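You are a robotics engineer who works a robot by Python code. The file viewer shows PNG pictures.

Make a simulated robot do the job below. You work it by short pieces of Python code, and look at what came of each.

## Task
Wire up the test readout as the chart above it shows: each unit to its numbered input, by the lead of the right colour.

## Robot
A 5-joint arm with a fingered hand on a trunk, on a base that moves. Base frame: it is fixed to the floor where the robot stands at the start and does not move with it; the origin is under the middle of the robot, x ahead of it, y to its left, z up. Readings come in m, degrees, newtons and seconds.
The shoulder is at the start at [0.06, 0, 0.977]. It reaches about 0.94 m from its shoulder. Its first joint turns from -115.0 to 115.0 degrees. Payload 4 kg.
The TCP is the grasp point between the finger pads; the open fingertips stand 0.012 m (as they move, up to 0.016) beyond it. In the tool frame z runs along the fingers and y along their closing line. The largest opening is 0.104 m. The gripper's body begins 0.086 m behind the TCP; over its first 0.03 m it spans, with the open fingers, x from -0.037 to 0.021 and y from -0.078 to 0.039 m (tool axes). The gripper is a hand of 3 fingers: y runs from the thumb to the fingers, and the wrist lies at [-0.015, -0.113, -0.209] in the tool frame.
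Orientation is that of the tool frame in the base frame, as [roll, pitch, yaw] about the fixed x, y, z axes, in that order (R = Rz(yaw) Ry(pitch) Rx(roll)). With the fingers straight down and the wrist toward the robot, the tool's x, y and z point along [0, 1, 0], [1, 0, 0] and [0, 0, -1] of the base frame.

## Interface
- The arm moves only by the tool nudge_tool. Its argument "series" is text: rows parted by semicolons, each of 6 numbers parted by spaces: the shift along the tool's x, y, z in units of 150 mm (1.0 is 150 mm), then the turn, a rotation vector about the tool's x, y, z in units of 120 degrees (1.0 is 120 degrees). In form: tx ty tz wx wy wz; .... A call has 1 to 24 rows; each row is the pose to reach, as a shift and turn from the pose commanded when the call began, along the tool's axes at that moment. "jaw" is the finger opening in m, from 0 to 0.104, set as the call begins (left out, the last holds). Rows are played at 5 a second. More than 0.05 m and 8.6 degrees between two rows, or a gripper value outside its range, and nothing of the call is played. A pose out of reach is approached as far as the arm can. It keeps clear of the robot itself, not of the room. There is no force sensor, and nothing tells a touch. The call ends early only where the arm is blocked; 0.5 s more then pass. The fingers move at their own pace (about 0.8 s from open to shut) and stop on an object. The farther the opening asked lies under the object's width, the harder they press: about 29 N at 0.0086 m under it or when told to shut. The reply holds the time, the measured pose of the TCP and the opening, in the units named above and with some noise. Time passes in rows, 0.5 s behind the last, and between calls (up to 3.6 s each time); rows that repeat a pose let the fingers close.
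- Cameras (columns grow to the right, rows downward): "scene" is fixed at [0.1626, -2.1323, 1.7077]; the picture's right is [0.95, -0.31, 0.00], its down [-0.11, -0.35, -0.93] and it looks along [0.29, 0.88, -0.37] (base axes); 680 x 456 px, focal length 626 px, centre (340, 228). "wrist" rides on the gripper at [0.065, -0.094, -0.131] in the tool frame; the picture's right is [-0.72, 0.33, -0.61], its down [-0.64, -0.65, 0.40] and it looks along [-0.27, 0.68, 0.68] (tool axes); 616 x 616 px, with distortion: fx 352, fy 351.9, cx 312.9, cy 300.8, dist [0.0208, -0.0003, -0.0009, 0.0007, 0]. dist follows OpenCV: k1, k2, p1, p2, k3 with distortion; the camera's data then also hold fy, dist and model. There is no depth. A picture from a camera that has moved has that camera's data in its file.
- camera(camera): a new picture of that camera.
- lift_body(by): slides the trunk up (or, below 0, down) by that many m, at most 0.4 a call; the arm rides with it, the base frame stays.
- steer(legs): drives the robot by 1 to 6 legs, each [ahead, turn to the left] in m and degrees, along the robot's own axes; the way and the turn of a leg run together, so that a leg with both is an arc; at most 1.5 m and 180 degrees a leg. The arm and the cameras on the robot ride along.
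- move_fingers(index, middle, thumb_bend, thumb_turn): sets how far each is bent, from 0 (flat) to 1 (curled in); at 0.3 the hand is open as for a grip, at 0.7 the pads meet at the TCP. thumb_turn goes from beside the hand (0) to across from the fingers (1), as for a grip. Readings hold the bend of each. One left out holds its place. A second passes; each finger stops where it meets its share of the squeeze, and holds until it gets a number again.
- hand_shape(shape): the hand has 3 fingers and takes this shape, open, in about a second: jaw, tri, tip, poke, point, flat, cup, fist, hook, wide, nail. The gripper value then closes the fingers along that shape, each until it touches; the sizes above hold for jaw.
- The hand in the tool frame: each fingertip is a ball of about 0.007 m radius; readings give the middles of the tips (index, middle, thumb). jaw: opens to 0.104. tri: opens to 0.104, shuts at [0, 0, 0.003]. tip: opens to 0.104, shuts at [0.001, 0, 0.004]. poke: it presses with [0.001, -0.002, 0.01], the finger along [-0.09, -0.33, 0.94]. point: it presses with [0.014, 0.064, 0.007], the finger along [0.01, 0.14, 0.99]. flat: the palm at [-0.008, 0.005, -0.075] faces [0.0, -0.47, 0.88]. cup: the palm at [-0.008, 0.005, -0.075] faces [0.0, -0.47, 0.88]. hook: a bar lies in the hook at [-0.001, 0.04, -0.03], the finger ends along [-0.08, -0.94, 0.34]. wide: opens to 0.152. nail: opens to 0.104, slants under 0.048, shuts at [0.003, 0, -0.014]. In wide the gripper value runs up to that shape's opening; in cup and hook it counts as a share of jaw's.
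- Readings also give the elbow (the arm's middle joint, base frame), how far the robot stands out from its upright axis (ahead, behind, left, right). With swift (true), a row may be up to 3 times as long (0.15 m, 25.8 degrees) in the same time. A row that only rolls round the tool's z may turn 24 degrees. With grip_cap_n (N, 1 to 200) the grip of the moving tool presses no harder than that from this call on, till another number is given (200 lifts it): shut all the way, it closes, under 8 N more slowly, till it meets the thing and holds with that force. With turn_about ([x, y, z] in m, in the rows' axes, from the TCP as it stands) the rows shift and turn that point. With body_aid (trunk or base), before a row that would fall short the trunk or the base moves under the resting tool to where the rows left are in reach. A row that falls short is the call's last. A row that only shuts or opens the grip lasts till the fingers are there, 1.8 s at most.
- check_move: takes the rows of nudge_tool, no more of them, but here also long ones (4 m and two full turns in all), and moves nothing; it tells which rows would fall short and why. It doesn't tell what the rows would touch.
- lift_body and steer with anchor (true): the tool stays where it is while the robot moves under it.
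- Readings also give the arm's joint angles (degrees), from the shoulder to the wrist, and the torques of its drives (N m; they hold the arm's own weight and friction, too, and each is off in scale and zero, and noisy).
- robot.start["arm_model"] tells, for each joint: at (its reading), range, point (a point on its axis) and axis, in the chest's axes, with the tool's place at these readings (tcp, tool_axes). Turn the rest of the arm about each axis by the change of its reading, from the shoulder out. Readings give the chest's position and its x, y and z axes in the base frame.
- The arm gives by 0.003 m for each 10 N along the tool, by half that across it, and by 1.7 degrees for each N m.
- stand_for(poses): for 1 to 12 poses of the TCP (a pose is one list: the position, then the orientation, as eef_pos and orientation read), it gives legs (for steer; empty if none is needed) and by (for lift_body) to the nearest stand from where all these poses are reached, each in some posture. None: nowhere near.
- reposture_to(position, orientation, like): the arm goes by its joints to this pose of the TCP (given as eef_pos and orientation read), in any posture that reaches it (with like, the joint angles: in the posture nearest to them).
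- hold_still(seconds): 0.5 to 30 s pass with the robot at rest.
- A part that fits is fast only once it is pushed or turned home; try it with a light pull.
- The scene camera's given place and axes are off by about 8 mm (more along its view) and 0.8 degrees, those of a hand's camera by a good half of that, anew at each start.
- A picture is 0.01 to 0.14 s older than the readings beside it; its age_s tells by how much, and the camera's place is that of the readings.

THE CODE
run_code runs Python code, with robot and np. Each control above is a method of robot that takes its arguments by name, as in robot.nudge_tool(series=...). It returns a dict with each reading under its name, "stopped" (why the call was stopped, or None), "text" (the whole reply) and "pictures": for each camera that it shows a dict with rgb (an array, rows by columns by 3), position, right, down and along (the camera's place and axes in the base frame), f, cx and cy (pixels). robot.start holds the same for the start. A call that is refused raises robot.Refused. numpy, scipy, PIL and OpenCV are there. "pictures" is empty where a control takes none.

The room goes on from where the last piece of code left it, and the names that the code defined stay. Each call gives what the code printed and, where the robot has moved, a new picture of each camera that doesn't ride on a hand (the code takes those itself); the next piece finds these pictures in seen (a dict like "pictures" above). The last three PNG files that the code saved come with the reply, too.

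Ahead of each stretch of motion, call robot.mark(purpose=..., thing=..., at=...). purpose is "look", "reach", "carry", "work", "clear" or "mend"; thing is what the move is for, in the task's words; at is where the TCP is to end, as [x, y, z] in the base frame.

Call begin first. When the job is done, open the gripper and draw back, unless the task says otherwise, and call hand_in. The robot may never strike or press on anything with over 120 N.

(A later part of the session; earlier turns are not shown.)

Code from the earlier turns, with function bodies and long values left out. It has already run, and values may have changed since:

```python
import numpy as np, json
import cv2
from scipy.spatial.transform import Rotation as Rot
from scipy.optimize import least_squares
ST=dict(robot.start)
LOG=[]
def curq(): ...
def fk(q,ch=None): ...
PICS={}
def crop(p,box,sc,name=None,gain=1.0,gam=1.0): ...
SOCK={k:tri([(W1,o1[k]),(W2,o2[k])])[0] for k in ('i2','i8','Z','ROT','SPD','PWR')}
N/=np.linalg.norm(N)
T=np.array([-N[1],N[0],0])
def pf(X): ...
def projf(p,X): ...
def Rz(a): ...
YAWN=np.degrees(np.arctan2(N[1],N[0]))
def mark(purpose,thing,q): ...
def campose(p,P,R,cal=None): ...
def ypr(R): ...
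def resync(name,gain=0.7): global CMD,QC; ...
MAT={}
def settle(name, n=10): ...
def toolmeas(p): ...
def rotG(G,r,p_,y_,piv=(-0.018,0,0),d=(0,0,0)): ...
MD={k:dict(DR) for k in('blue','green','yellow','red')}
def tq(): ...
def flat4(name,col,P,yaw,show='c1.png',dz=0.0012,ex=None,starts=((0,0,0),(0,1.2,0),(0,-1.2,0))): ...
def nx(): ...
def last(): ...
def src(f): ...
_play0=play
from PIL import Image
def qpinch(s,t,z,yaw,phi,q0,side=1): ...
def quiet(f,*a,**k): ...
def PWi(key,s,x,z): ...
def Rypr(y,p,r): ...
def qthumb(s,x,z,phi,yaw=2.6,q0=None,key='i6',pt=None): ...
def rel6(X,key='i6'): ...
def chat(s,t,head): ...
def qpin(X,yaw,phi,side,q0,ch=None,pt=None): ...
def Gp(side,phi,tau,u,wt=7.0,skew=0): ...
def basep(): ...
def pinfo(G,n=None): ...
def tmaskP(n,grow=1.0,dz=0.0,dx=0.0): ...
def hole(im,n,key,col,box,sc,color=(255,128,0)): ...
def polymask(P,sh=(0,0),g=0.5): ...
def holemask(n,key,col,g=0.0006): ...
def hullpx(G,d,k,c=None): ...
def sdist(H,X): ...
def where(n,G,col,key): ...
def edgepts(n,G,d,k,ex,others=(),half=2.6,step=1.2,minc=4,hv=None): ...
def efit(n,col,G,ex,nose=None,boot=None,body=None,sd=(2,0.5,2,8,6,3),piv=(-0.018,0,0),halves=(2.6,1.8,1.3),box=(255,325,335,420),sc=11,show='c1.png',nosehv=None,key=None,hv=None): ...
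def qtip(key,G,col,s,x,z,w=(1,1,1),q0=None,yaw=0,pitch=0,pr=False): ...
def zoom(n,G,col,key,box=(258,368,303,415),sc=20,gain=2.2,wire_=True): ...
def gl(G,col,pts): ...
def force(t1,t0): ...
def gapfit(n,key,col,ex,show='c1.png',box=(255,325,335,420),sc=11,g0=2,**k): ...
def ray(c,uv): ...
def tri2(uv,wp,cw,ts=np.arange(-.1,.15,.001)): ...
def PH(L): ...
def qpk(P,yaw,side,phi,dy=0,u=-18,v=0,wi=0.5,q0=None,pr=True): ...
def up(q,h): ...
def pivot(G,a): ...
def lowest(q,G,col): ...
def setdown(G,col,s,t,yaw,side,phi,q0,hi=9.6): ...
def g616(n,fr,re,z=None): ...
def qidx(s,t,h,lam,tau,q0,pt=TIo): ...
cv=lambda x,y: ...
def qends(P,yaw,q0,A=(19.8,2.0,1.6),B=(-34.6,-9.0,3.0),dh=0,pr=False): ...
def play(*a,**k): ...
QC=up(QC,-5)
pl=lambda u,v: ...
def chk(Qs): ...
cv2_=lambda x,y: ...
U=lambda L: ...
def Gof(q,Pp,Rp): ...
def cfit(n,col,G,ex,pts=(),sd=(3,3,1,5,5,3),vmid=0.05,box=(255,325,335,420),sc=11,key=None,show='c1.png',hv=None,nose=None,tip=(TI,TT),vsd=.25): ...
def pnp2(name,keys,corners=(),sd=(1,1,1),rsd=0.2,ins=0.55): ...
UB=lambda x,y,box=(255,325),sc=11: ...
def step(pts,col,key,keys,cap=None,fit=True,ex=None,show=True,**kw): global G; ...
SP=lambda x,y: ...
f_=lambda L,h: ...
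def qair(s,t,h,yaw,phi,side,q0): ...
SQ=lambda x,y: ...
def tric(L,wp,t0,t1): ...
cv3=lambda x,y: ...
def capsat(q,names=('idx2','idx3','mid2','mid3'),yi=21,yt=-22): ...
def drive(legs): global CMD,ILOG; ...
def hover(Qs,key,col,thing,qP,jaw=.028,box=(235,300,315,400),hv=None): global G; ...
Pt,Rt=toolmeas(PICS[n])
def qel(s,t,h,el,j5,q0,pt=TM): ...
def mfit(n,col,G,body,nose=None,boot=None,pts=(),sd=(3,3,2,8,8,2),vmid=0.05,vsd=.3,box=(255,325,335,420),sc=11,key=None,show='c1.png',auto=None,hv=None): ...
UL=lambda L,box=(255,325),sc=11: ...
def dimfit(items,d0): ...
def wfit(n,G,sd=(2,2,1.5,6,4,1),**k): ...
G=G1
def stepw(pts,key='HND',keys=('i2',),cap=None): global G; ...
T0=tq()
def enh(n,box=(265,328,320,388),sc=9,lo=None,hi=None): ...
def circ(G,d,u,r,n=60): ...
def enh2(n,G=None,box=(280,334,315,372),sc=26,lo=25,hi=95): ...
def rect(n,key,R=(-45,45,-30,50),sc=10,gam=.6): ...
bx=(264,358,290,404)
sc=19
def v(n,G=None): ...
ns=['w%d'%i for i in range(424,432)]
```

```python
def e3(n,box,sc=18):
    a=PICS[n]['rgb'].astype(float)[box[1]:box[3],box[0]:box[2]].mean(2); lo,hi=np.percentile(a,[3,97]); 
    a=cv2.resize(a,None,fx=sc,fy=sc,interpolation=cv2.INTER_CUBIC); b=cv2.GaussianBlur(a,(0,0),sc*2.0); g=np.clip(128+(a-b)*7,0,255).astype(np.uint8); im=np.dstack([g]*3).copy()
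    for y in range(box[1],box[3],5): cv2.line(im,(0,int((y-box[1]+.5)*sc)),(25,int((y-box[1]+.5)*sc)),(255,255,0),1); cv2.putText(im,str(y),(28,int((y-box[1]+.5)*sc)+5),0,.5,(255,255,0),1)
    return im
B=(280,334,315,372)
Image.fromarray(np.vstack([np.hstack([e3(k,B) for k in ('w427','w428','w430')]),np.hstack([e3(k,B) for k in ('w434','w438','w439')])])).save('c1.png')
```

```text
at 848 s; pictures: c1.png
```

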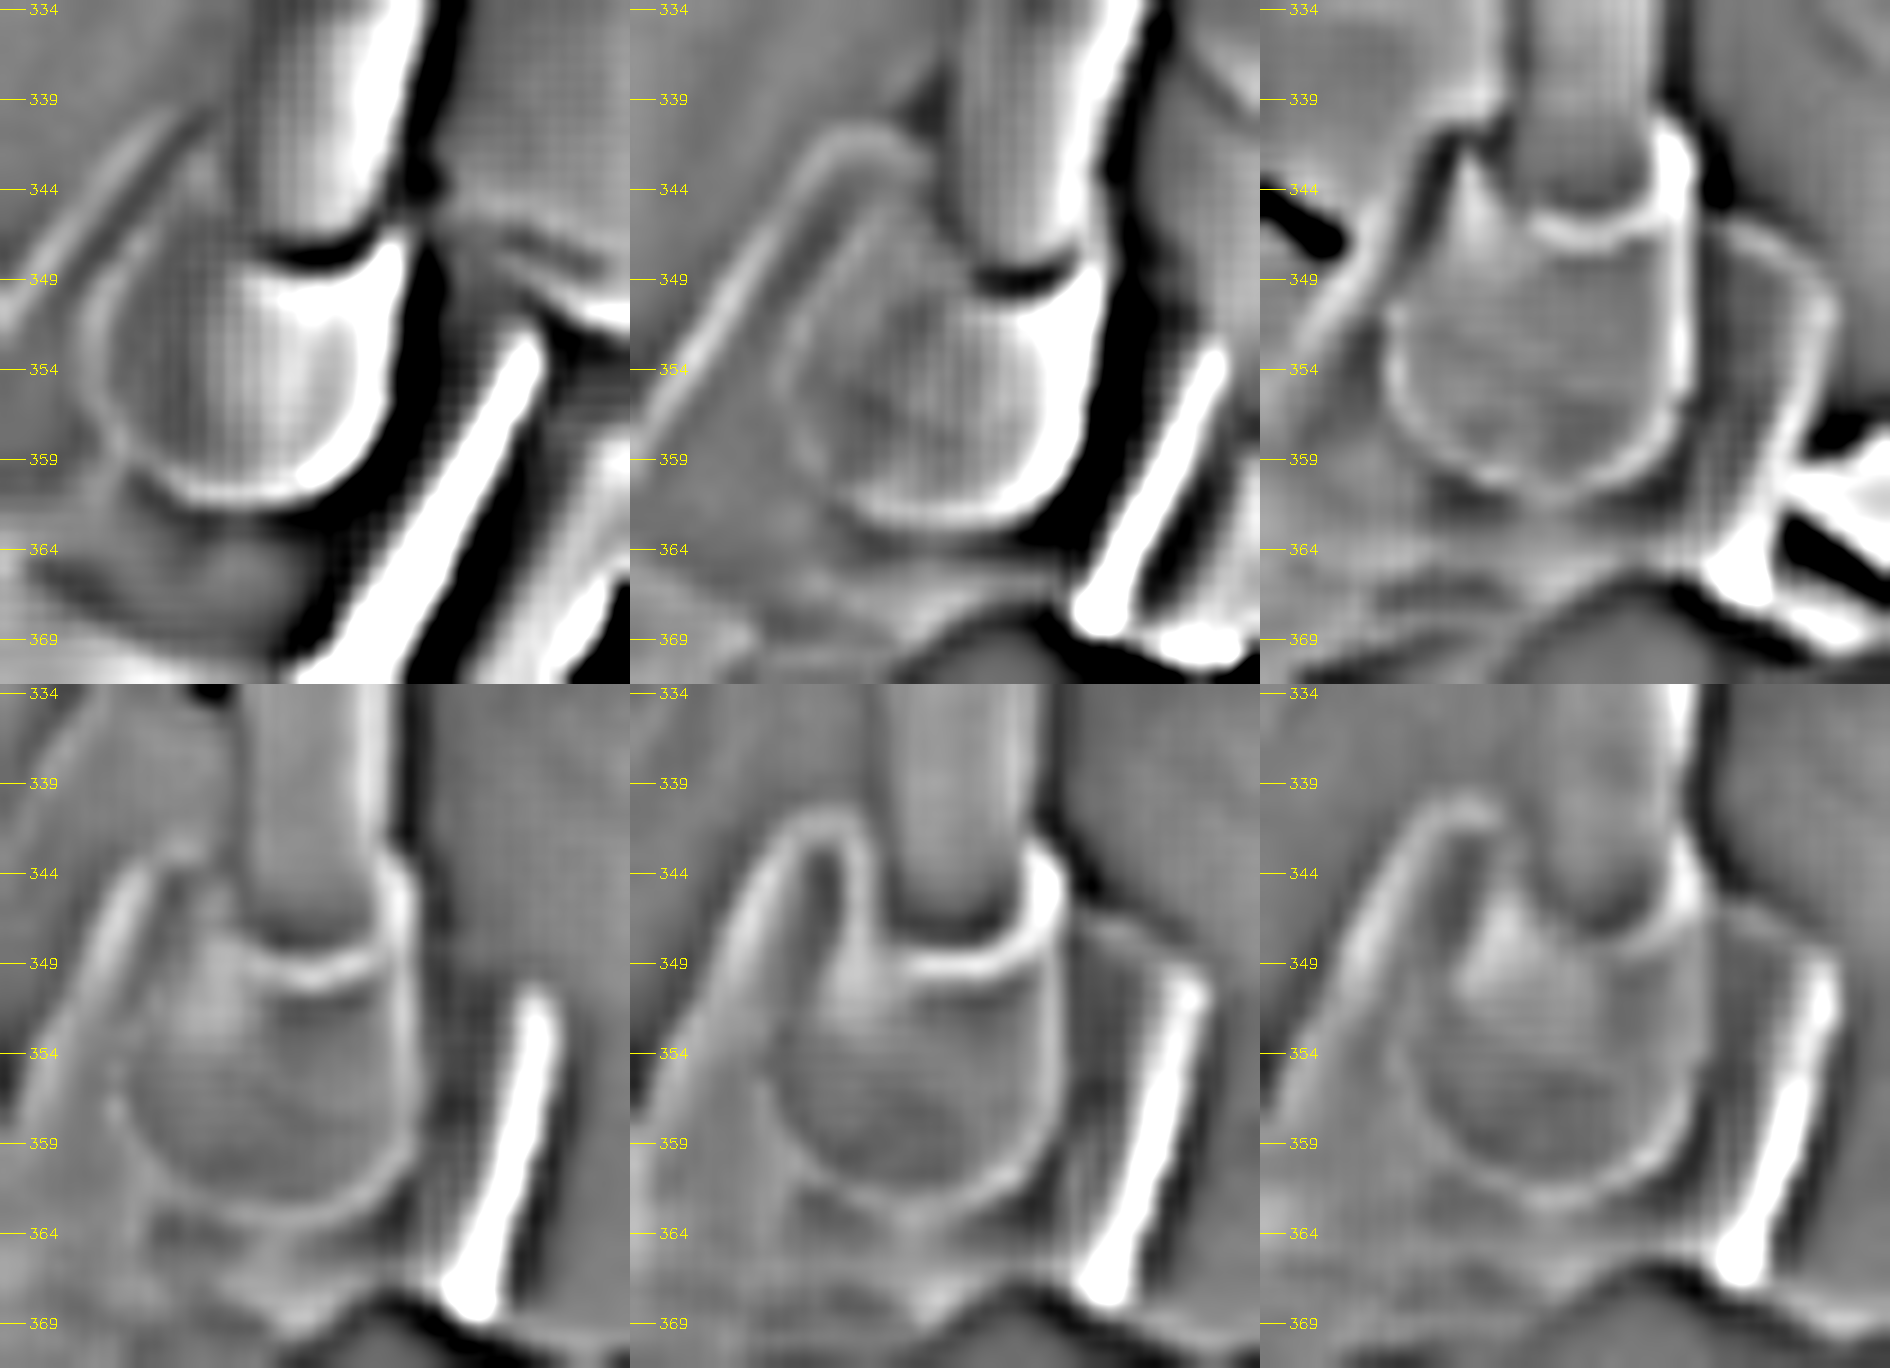

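```python
GW=G
Image.fromarray(np.hstack([np.array(crop(PICS[k],(255,325,335,420),11,gam=.6)) for k in ('w427','w428')])).save('c1.png')
print(UL([(100,100)]),UB([(980,100)]) if callable(UB) else UB); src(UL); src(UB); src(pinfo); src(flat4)
print(MAT.keys()); print({k:(pf(v[0]).round(4),round(v[1]-YAWN,1)) for k,v in MAT.items()})
```

```text
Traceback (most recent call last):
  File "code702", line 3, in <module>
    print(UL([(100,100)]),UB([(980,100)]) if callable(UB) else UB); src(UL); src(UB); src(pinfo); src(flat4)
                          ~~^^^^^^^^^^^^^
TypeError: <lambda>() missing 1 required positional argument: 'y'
at 848 s; pictures: c1.png
```

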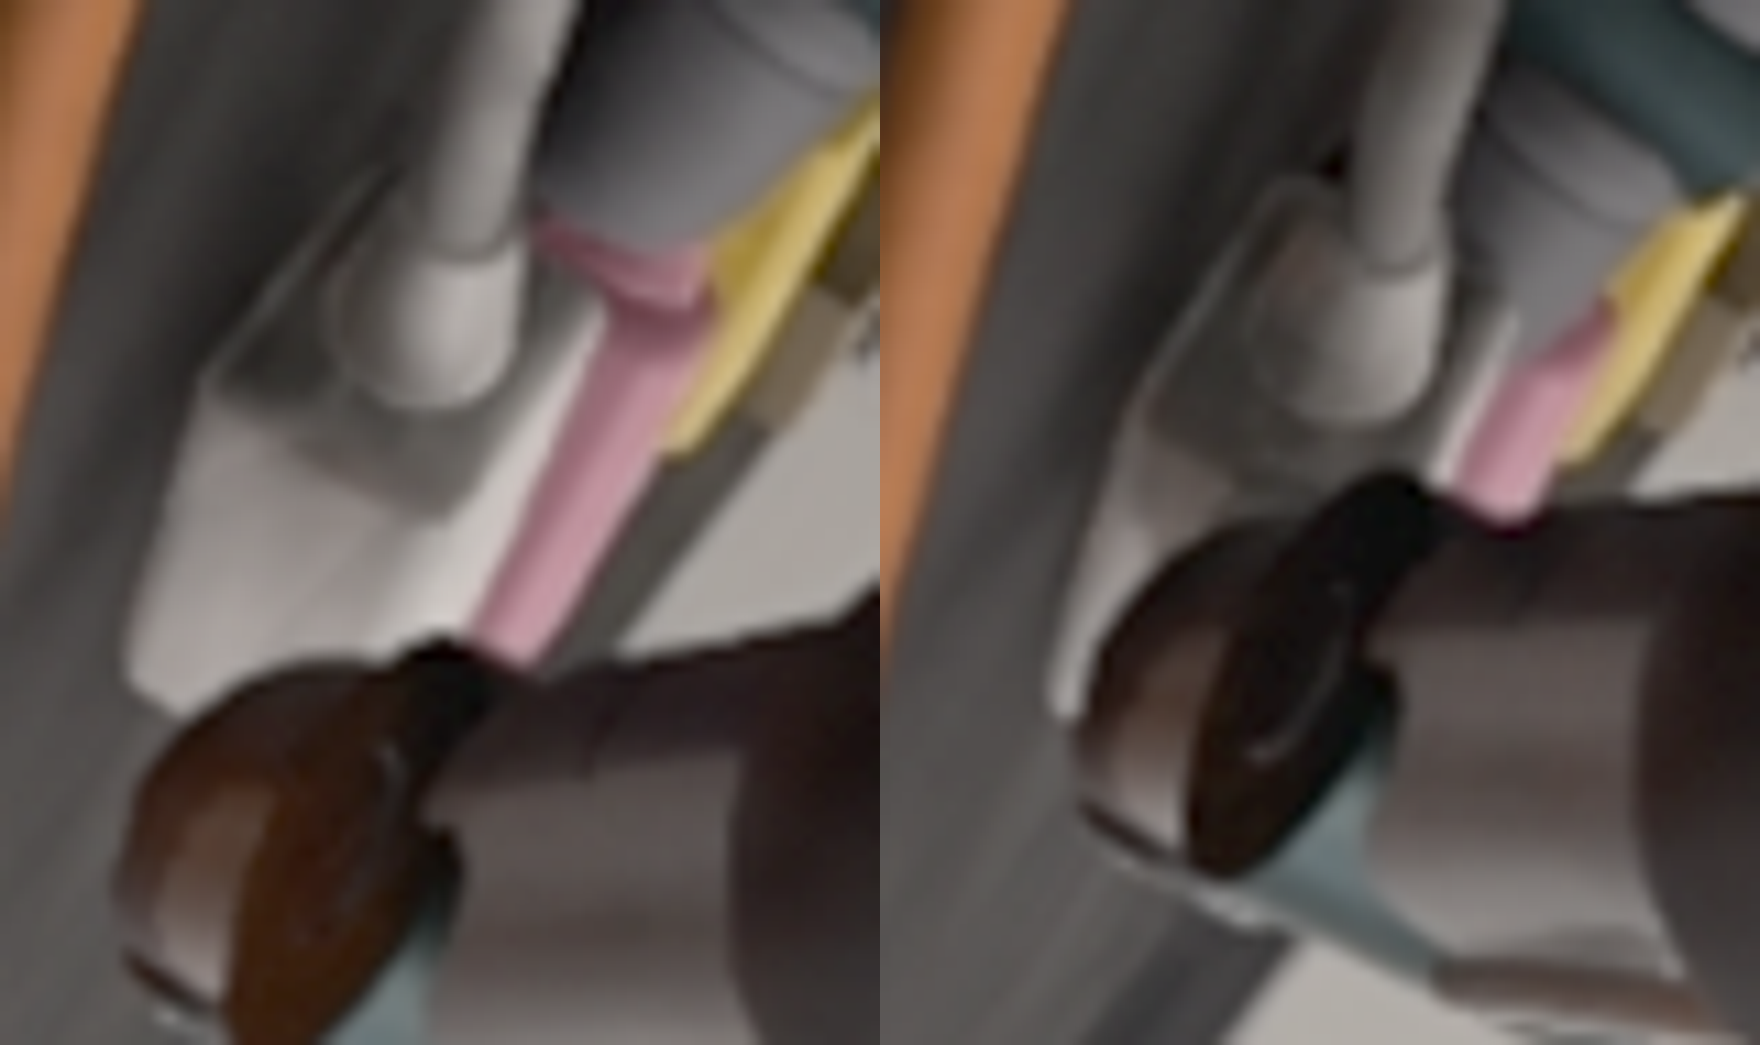

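```python
U=lambda L,ox=0:[((x-ox)/11-.5+255,y/11-.5+325) for x,y in L]
b428=U([(1290,178),(1265,195),(1220,260),(1170,340),(1130,400),(1100,480),(1075,570),(1053,660),(1050,700),(1065,720),(1520,320),(1490,400),(1455,480)],880)
b427=U([(330,220),(260,305),(200,380),(175,470),(145,580),(127,660),(130,682),(170,715),(605,315),(560,420),(515,525),(470,625)])
g428=mfit('w428','white',GW,b428,sd=(5,5,5,15,15,15),vsd=.6,show='c1.png')
g427=mfit('w427','white',g428,b427,sd=(5,5,5,15,15,15),vsd=5,show='c2.png')
def dlt(g,Lb=None):
    d=MD['white']; Lb=Lb or d['Lb']; a=circ(g,d,-d['L'],d['rb0'],360); b=circ(g,d,-d['L']-Lb,d['rc'],360); return (b[b[:,1].argmax()]-a[a[:,1].argmax()]).round(2)
print(dlt(g427),dlt(g428),dlt(GW),[dlt(rotG(GW,0,0,y)) for y in (-3,3)])
print('obs',np.array([(80,-238),(85,-232),(27,-272),(43,-278),(55,-273)])/18)
```

```text
mfit [ 1.2  0.1 -0.3  6.1  3.9 -2.9] sd [0.8 0.5 0.1 1.1 0.8 1.5] n 13 cost 1.2
tau 6.1  phi 63.5 skew -2.5 index [-22.   11.5   0.8] thumb [-21.8 -13.7   5.3]
mfit [ 0.8  0.  -2.   3.8  0.4  0.5] sd [2.5 1.9 0.4 1.7 0.8 3. ] n 12 cost 0.9
tau 9.9  phi 63.9 skew -1.9 index [-22.6  22.5   1.8] thumb [-23.2 -20.1   9.4]
[  3.5 -13.4] [  3.6 -13.6] [  2.16 -13.55] [array([  2.44, -14.2 ]), array([  1.86, -12.86])]
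obs [[  4.4444 -13.2222]
 [  4.7222 -12.8889]
 [  1.5    -15.1111]
 [  2.3889 -15.4444]
 [  3.0556 -15.1667]]
at 848 s; pictures: c1.png, c2.png
```

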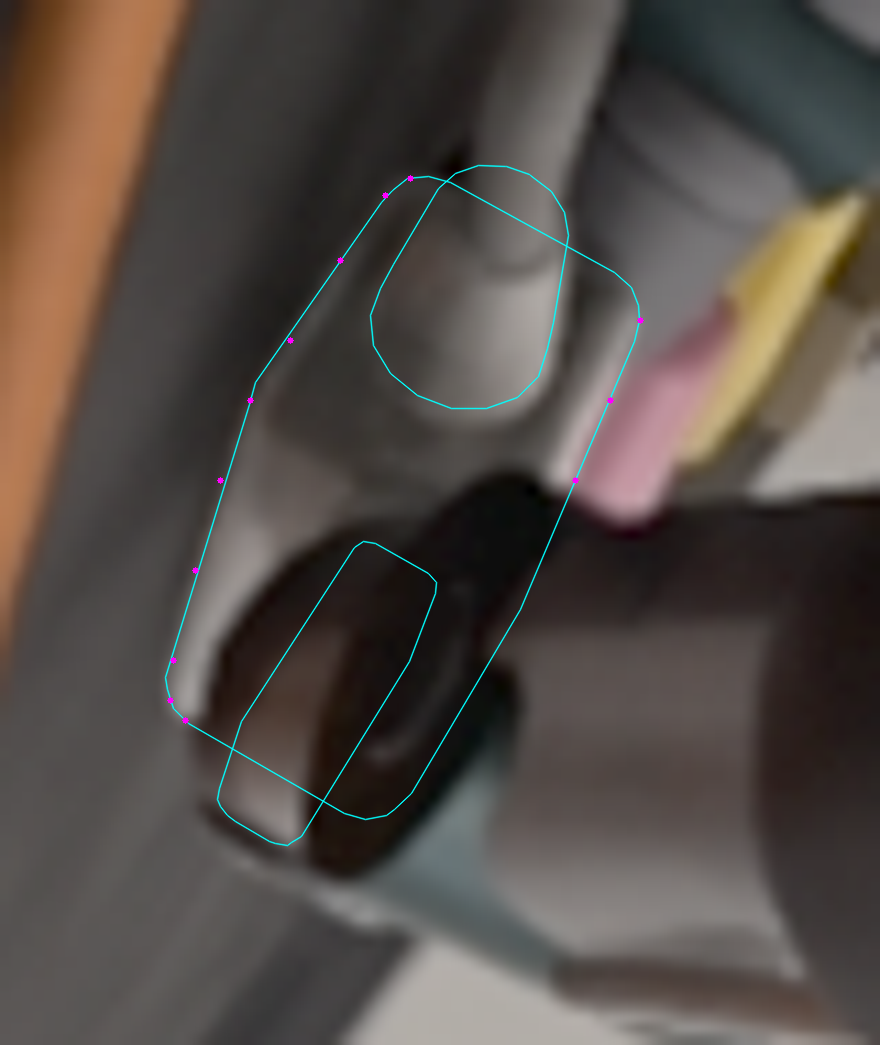

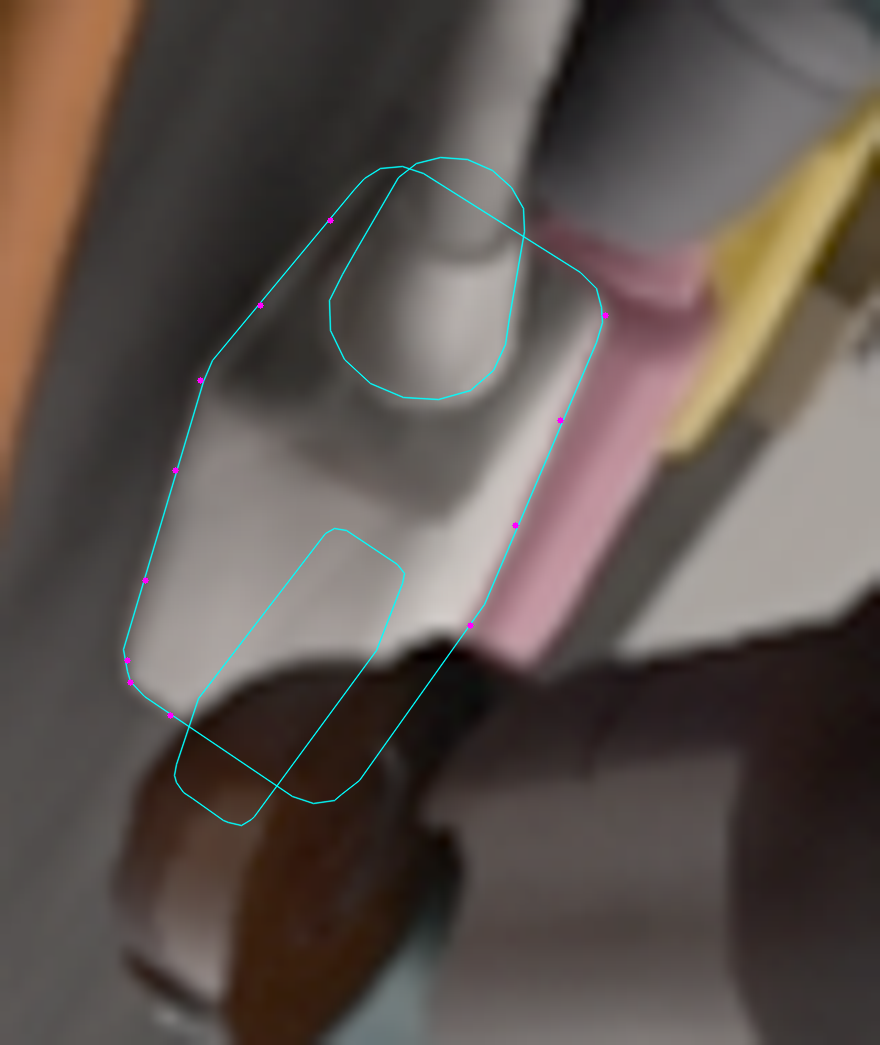

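```python
mark('mend','white lead',gl(GW,'white',[(-2,-3.4,-.6)])[0])
e=stepw([(-3,-0.5,-.2),(-5.2,-3.4,-.6)],cap=9)
```

```text
t 849.0 rows 2 stopped None | err mm [-0.8 -1.3 -0.1] deg [-0.1  -0.15  0.07] | q [-87.6  55.5  87.8 -29.7 -72.1] gap 0.0073
settled after 3
force (s,right,up) [ 0.4 -2.  -1.6] gap 0.0073
pnp [-0.06 -0.1  -0.51  0.06  0.02 -0.01] res px [-0.01 -0.  ]
mfit [ 0.6 -0.3 -0.4 -3.8 -2.6  0. ] sd [0.7 0.4 0.1 0.6 0.8 0.7] n 38 cost 2.3
tau -4.0  phi 57.1 skew 0.4 index [-20.5  11.7   2.3] thumb [-21.3 -12.4   3.4]
tip (s,right,up) [ 0.29  1.31 -0.07] ypr [-6.7 -3.7 -4.9]
at 849 s; pictures: scene, c1.png
```

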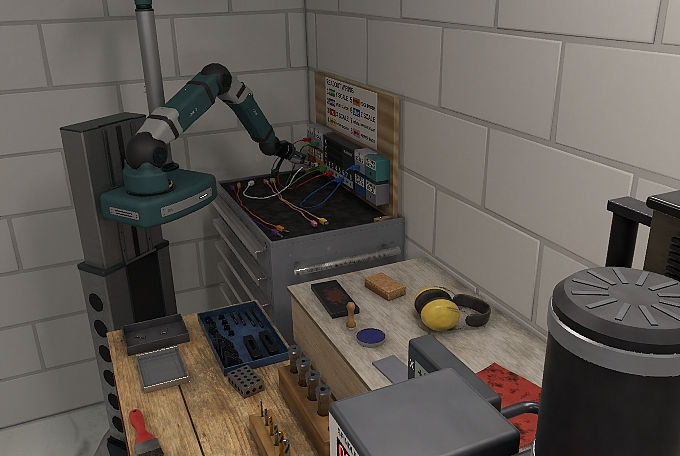

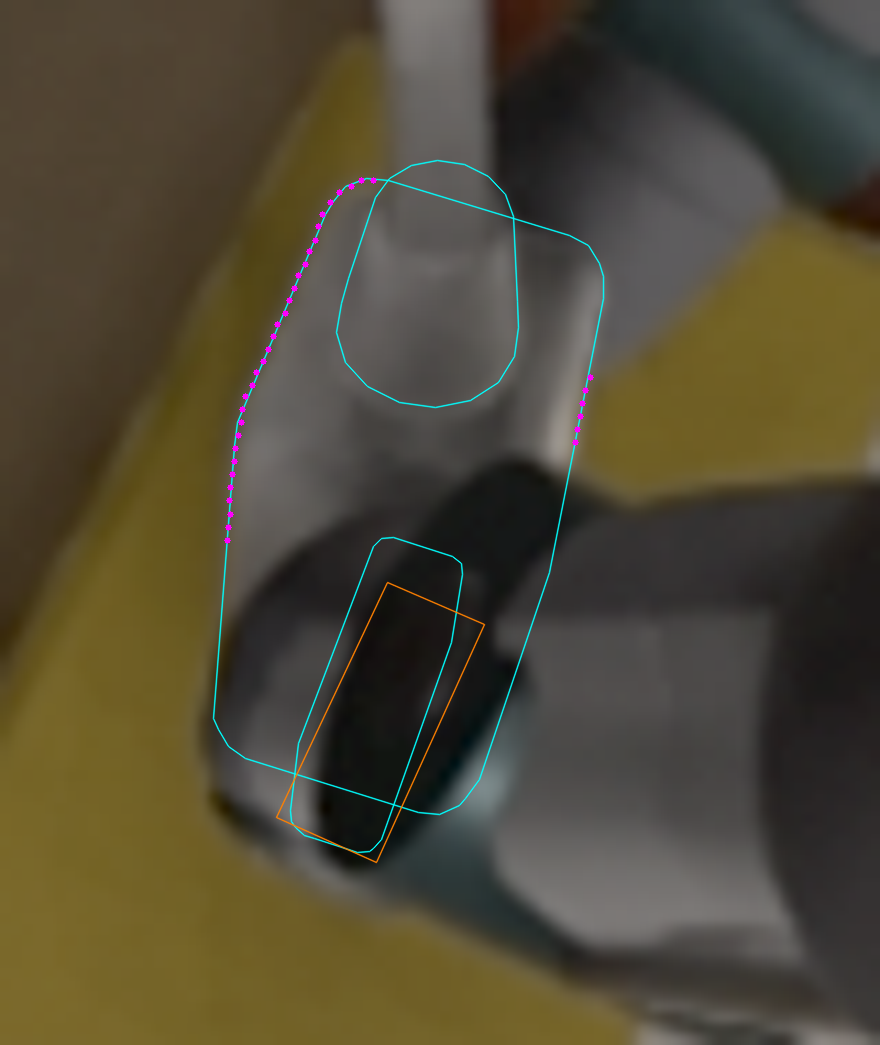

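```python
print(QC.round(2),curq().round(2))
for w in ((1,1,1),(3,3,1),(1,1,3),(3,1,1)):
    q=qtip('HND',G,'white',-3,-1.6,0,w=w); P_,R_=fk(q); print(w,q.round(1),ypr(Rz(YAWN).T@R_@G[1]))
Pt,Rt=toolmeas(PICS[last]); print('meas-cmd',((pf(Pt)-pf(fk(QC)[0]))*1000).round(1), rel6(fk(QC)[0]+fk(QC)[1]@(G[0]+G[1]@[MD['white']['Ln'],0,0]),'HND').round(1))
for k in ['w%d'%i for i in range(432,441)]: print(k,(pf(toolmeas(PICS[k])[0])*1000).round(1))
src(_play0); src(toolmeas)
```

```text
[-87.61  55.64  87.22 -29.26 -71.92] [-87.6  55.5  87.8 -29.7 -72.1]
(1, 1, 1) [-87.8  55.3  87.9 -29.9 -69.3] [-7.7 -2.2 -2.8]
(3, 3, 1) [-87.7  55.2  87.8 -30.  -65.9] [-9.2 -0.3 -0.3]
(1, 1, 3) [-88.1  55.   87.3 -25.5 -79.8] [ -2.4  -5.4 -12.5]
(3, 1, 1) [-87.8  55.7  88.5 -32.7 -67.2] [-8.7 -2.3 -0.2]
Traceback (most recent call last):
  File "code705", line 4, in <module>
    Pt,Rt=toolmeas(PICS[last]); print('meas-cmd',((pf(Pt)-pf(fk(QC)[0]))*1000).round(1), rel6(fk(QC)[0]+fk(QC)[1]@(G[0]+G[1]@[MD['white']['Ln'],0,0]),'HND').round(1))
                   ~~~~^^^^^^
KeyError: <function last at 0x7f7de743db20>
at 849 s; pictures: none, as the robot has not moved
```

```python
resync(last(),0.7)
q1=gl(G,'white',[(-3,-0.5,0)])[0]; q2=qtip('HND',G,'white',-3,-1.6,0,w=(2,1,1),q0=q1); print(q1.round(1),q2.round(1))
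play([q1,q2]); n=nx(); settle(n); print('force',force(tq(),T0),ST['finger_gap']); pnp2(n,['i2'],sd=(.8,.8,.8)); G=wfit(n,G,key='HND',sd=(1.5,1,1,4,3,.7)); e=where(n,G,'white','HND')
```

```text
[-87.7  55.3  88.1 -29.9 -72. ] [-87.8  55.6  88.4 -32.2 -67.6]
t 849.9 rows 2 stopped None | err mm [-0.2  0.7  0.8] deg [-0.31 -0.01  0.07] | q [-87.8  55.4  88.4 -31.9 -67.8] gap 0.007
force [ 3.8 -1.3 -2.6] 0.007
pnp [ -1.74 -11.38  -5.17   0.52   0.26  -0.64] res px [-0.21  0.16]
mfit [ 0.7 -0.1  0.4  1.3  1.  -0.1] sd [0.6 0.5 0.1 0.6 0.9 0.7] n 38 cost 2.6
tau -2.7  phi 58.1 skew 0.3 index [-20.6  11.4   2.5] thumb [-21.3 -12.5   3.5]
tip (s,right,up) [-3.6   9.23 -4.72] ypr [-9.2 -1.   1. ]
at 850 s; pictures: scene, c1.png
```

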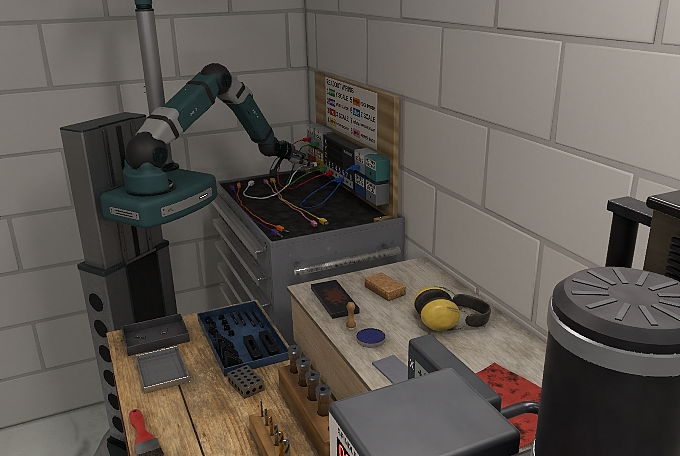

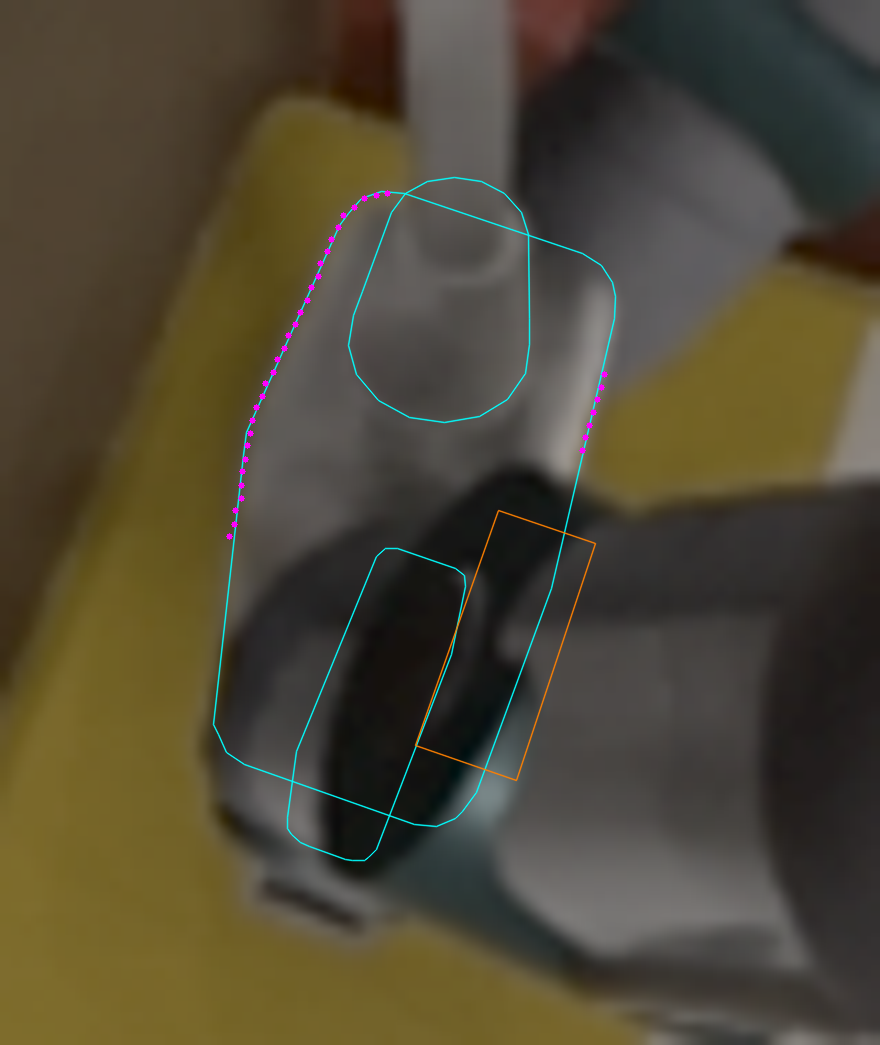

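```python
from scipy.ndimage import map_coordinates
def pnpL(n,key,segs=None,sd=(.8,1.5,1.5),rsd=.2,extra=(),fresh=True,show=None):
    "register on the edges of a unit's label; segs: ((x0,z0),(x1,z1)) in mm right/up of the socket, label inside on the left of the way"
    p=PICS[n]
    if fresh: p.pop('tm',None); p.pop('tp',None)
    Pt,Rt=toolmeas(p); B=p['rgb'].astype(float).min(2); W3=lambda x,z:SOCK[key]-T*x/1000+np.array([0,0,z/1000])
    segs=segs or [((-34,18.1),(34,18.1)),((35.1,19),(35.1,47)),((34,47.8),(-34,47.8)),((-35.1,47),(-35.1,19))]
    po=lambda x:(Pt+(x[0]*N+x[1]*T+[0,0,x[2]])/1000,Rot.from_rotvec(x[3:],degrees=True).as_matrix()@Rt); x=np.zeros(6)
    for it,h in enumerate((2.0,1.3)):
        c=campose(p,*po(x)); obs=[]
        for a,b in segs:
            a,b=np.array(a),np.array(b); L=np.linalg.norm(b-a); d=(b-a)/L; m=np.array([d[1],-d[0]])
            for l in np.arange(0,L,1.0):
                ts=np.linspace(-h-.4,h,41); X=np.array([W3(*(a+l*d+t_*m)) for t_ in ts]); uv=projf(c,X)
                if uv.min()<2 or uv.max()>613: continue
                v=map_coordinates(B,[uv[:,1],uv[:,0]],order=1); hi,lo=np.median(v[:7]),np.median(v[-7:])
                col=[map_coordinates(p['rgb'][...,k].astype(float),[uv[:5,1],uv[:5,0]],order=1).mean() for k in range(3)]
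                if hi<1.3*lo or hi<55 or np.ptp(v[:7])>.15*hi or np.ptp(v[-7:])>.15*hi or np.ptp(col)>.22*hi: continue
                i=np.argmax(v<(hi+lo)/2)
                if i<1: continue
                f_=(v[i-1]-(hi+lo)/2)/(v[i-1]-v[i]); obs.append((W3(*(a+l*d)),W3(*(a+(l+1)*d)),uv[i-1]+f_*(uv[i]-uv[i-1])))
        A=np.array([o[0] for o in obs]); Bq=np.array([o[1] for o in obs]); Uo=np.array([o[2] for o in obs])
        def f(x):
            c=campose(p,*po(x)); ua,ub=projf(c,A),projf(c,Bq); d=(ub-ua); d/=np.linalg.norm(d,axis=1)[:,None]; r=((Uo-ua)[:,0]*d[:,1]-(Uo-ua)[:,1]*d[:,0])/.5
            e=[(projf(c,X)[0]-u)/s_ for X,u,s_ in extra]
            return np.r_[r/(1+r**2)**.25,x[:3]/sd,x[3:]/rsd,np.ravel(e)]
        r=least_squares(f,x); x=r.x
    print('pnpL',x.round(2),'n',len(obs),'rms px %.2f'%(np.sqrt(np.mean(r.fun[:len(obs)]**2))*.5)); p['tm']=po(x); p['tp']=p['tm']
pnpL(n,'HND'); e=where(n,G,'white','HND')
Image.fromarray(rect(n,'HND')).save('c2.png')
Image.fromarray(zoom(n,G,'white','HND',box=(262,370,312,418),sc=18)).save('c1.png')
```

```text
pnpL [-0.64 -1.09 -0.5  -0.03 -0.03 -0.03] n 87 rms px 0.06
tip (s,right,up) [-2.41 -1.36  0.14] ypr [-8.6 -1.3  0.4]
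at 850 s; pictures: c2.png, c1.png
```

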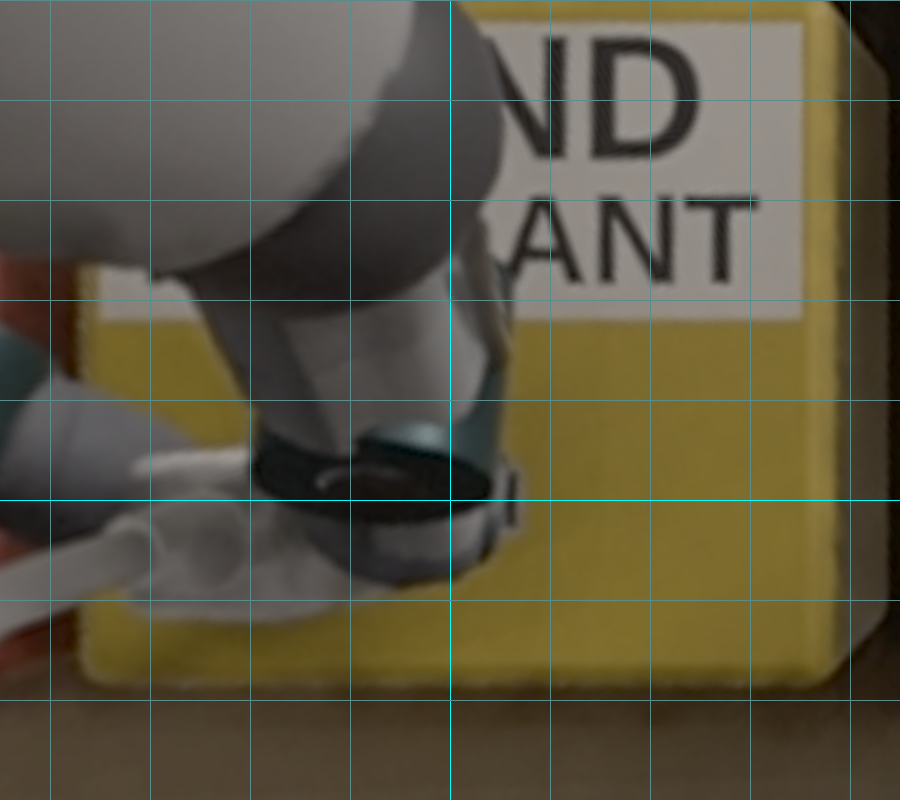

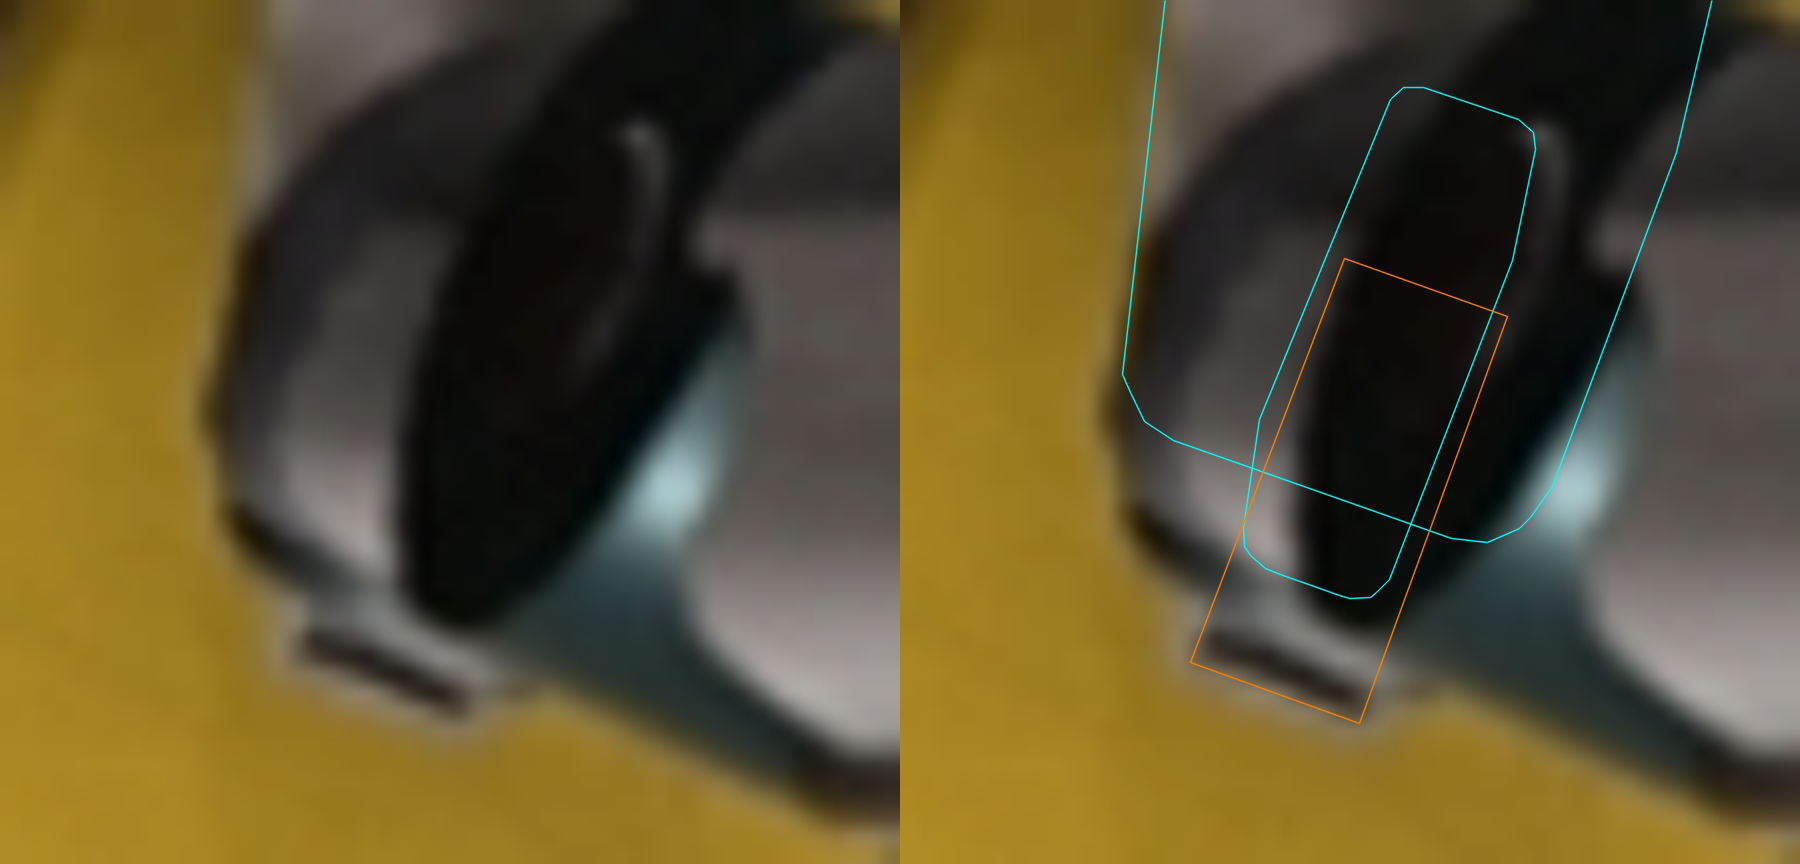

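```python
def stepw(pts,key='HND',cap=None):
    global G
    play(gl(G,'white',pts),cap=cap); n=nx(); settle(n); print('force (s,right,up)',force(tq(),T0),'gap',ST['finger_gap']); pnpL(n,key); G=wfit(n,G,key=key,sd=(1.5,1,1,4,3,.7)); return where(n,G,'white',key)
mark('work','white lead',gl(G,'white',[(11,0,0)])[0])
e=stepw([(3,0,0),(6.5,0,0)])
```

```text
t 850.5 rows 2 stopped None | err mm [-4.6  0.7 -0.5] deg [-0.38  0.16  0.33] | q [-87.7  55.9  87.6 -31.4 -67.9] gap 0.0074
settled after 3
force (s,right,up) [-7.2 -0.3  0. ] gap 0.0074
pnpL [-0.71 -1.17  0.66 -0.04 -0.06 -0.06] n 85 rms px 0.08
mfit [-0.7  0.3 -0.4  3.  -1.2  0. ] sd [0.7 0.5 0.1 0.8 1.1 0.7] n 37 cost 2.6
tau 0.3  phi 56.9 skew 0.3 index [-20.  12.   3.] thumb [-20.5 -14.5   3.7]
tip (s,right,up) [-1.6  -2.54 -0.07] ypr [-8.5 -2.5  3.3]
at 851 s; pictures: scene, c1.png
```

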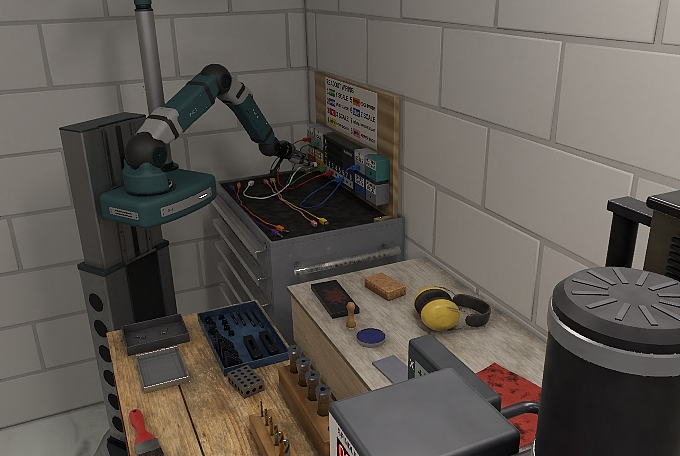

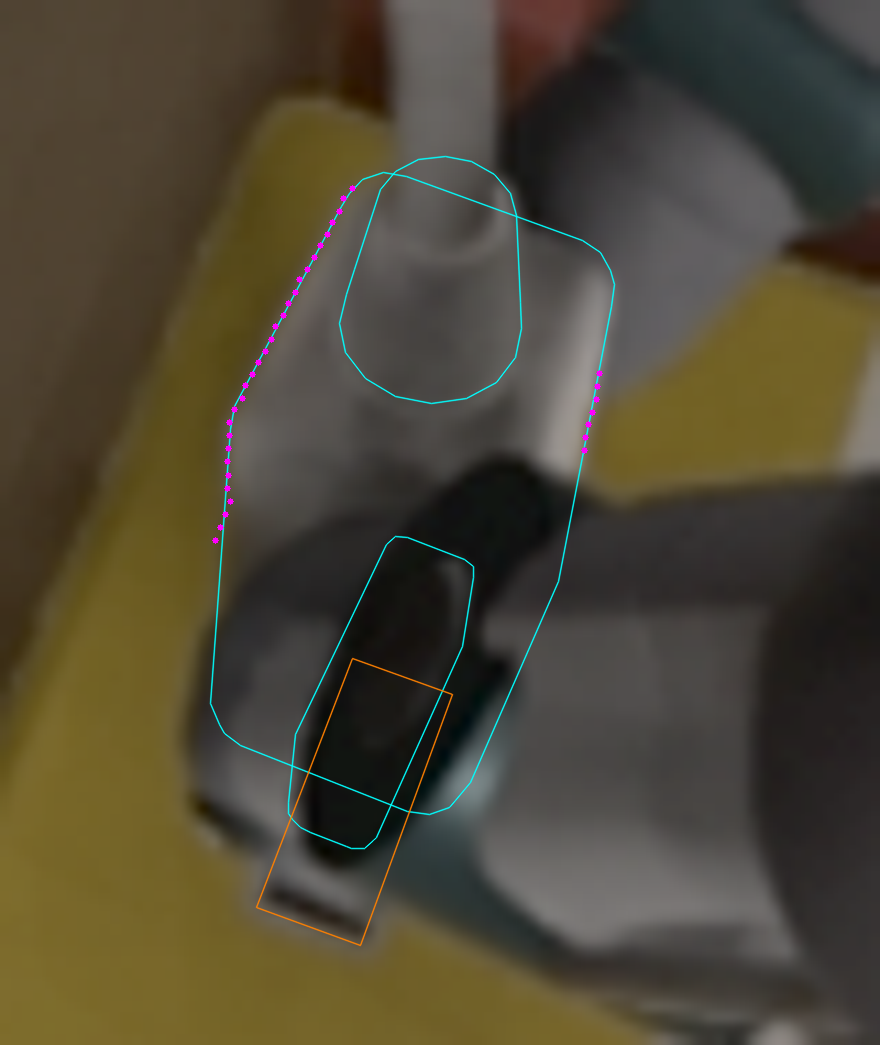

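```python
G2=G; g=GW
for k in ['w%d'%i for i in range(433,443)]:
    quiet(pnpL,k,'HND'); g=quiet(wfit,k,g,show=None,sd=(1.5,1,1,4,3,.7)); g=quiet(wfit,k,g,show=None,sd=(1.5,1,1,4,3,.3)); Pt,Rt=toolmeas(PICS[k]); 
    print(k,'TCP',rel6(Pt,'HND').round(2),'rear',rel6(Pt+Rt@(g[0]+g[1]@[-.0282,0,0]),'HND').round(2),end=' '); where(k,g,'white','HND')
G=G2
```

```text
w433 TCP [-41.1   -3.94   5.49] rear [-44.64  -3.09   0.08] tip (s,right,up) [-8.1   1.04  1.41] ypr [-6.5 -2.1 -3.3]
w434 TCP [-36.58  -4.87   3.66] rear [-39.93  -4.18  -1.83] tip (s,right,up) [-3.4   0.02 -0.44] ypr [-6.6 -2.2 -2.8]
w435 TCP [-32.44  -4.82   3.62] rear [-36.35  -4.38  -2.07] tip (s,right,up) [ 0.14 -0.02 -0.24] ypr [-6.8 -2.8 -1.8]
w436 TCP [-32.23  -4.3    4.78] rear [-36.55  -4.    -0.69] tip (s,right,up) [-0.03  0.42  0.24] ypr [-6.9 -1.4 -1.6]
w437 TCP [-32.85  -2.44   4.83] rear [-37.22  -2.04  -0.6 ] tip (s,right,up) [-0.7   2.34  0.51] ypr [-6.8 -1.7 -1.8]
w438 TCP [-32.87  -2.44   4.83] rear [-37.2   -2.07  -0.61] tip (s,right,up) [-0.68  2.28  0.51] ypr [-6.8 -1.7 -1.9]
w439 TCP [-31.81  -3.02   5.22] rear [-36.61  -2.77  -0.21] tip (s,right,up) [-0.09  1.66  0.58] ypr [-6.9 -1.2 -1. ]
w440 TCP [-32.66  -3.43   3.91] rear [-36.85  -2.74  -2.34] tip (s,right,up) [-0.38  1.58 -0.  ] ypr [-6.7 -3.6 -5.1]
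w441 TCP [-35.17  -7.1    4.89] rear [-38.69  -6.89  -0.7 ] tip (s,right,up) [-2.31 -1.41  0.19] ypr [-8.6 -1.4  0.4]
w442 TCP [-33.68  -7.88   4.53] rear [-37.91  -7.99  -1.64] tip (s,right,up) [-1.55 -2.53 -0.16] ypr [-8.5 -2.3  3.5]
at 851 s; pictures: none, as the robot has not moved
```

```python
print(PICS['w442'].keys()); print(type(LOG[-1]), LOG[-1].keys() if isinstance(LOG[-1],dict) else LOG[-1]); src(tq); print(YAWN)
for key in ('X','Y','i3','i1'):
    print(key)
    for k,p in PICS.items():
        if not k.startswith('w'): continue
        try: e=rel6(toolmeas(p)[0],key)
        except: continue
        if -50<e[0]<-10 and abs(e[1])<15 and abs(e[2])<15: print('  ',k,e.round(1),p.get('time_s'))
```

```text
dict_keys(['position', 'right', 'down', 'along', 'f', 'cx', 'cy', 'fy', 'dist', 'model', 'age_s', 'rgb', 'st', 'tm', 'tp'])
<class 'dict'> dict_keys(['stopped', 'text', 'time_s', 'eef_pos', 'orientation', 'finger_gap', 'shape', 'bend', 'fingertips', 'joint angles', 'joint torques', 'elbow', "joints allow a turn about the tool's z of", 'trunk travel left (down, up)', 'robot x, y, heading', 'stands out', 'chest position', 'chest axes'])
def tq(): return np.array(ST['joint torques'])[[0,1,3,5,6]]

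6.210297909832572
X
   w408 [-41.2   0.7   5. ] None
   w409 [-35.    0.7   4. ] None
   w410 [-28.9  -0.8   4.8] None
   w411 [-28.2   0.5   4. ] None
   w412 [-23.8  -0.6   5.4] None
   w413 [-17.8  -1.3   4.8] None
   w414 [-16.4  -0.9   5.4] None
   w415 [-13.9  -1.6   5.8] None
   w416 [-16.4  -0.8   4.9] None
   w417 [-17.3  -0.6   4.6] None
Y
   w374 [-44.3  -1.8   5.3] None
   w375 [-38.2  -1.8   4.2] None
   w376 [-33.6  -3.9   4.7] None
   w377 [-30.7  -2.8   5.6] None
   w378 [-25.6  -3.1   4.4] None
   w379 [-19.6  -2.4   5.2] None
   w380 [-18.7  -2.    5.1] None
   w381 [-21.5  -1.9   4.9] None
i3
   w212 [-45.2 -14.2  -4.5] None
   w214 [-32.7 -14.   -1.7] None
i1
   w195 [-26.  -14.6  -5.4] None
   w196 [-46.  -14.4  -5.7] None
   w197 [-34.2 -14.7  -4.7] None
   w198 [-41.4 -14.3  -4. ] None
at 851 s; pictures: none, as the robot has not moved
```

```python
def Fp(k,k0):
    s=PICS[k]['st']; t1=np.array(s['joint torques'])[[0,1,3,5,6]]; t0=np.array(PICS[k0]['st']['joint torques'])[[0,1,3,5,6]]
    q=np.array(s['joint angles'])[[0,1,3,5,6]] ; return q,t1-t0
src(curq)
ST_=ST
for key,a,b in (('X',408,418),('Y',374,382),('HND',433,443)):
    print(key)
    for i in range(a,b):
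        k='w%d'%i; s=PICS[k]['st']; ST=s
        t1=np.array(s['joint torques'])[[0,1,3,5,6]]; t0=np.array(PICS['w%d'%(a+1)]['st']['joint torques'])[[0,1,3,5,6]]
        print('  ',k,s['time_s'],rel6(toolmeas(PICS[k])[0],key).round(1),force(t1,t0),s['finger_gap'],(t1-t0).round(2))
ST=ST_
Image.fromarray(np.hstack([np.array(crop(PICS[k],(255,325,335,420),5,gam=.6)) for k in ('w409','w410','w411','w412','w413')])).save('c1.png')
```

```text
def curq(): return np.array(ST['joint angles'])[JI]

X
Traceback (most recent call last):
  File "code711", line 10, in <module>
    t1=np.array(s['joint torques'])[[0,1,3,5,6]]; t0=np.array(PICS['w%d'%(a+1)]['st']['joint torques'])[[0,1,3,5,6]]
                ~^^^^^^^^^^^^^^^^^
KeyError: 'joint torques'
at 851 s; pictures: none, as the robot has not moved
```

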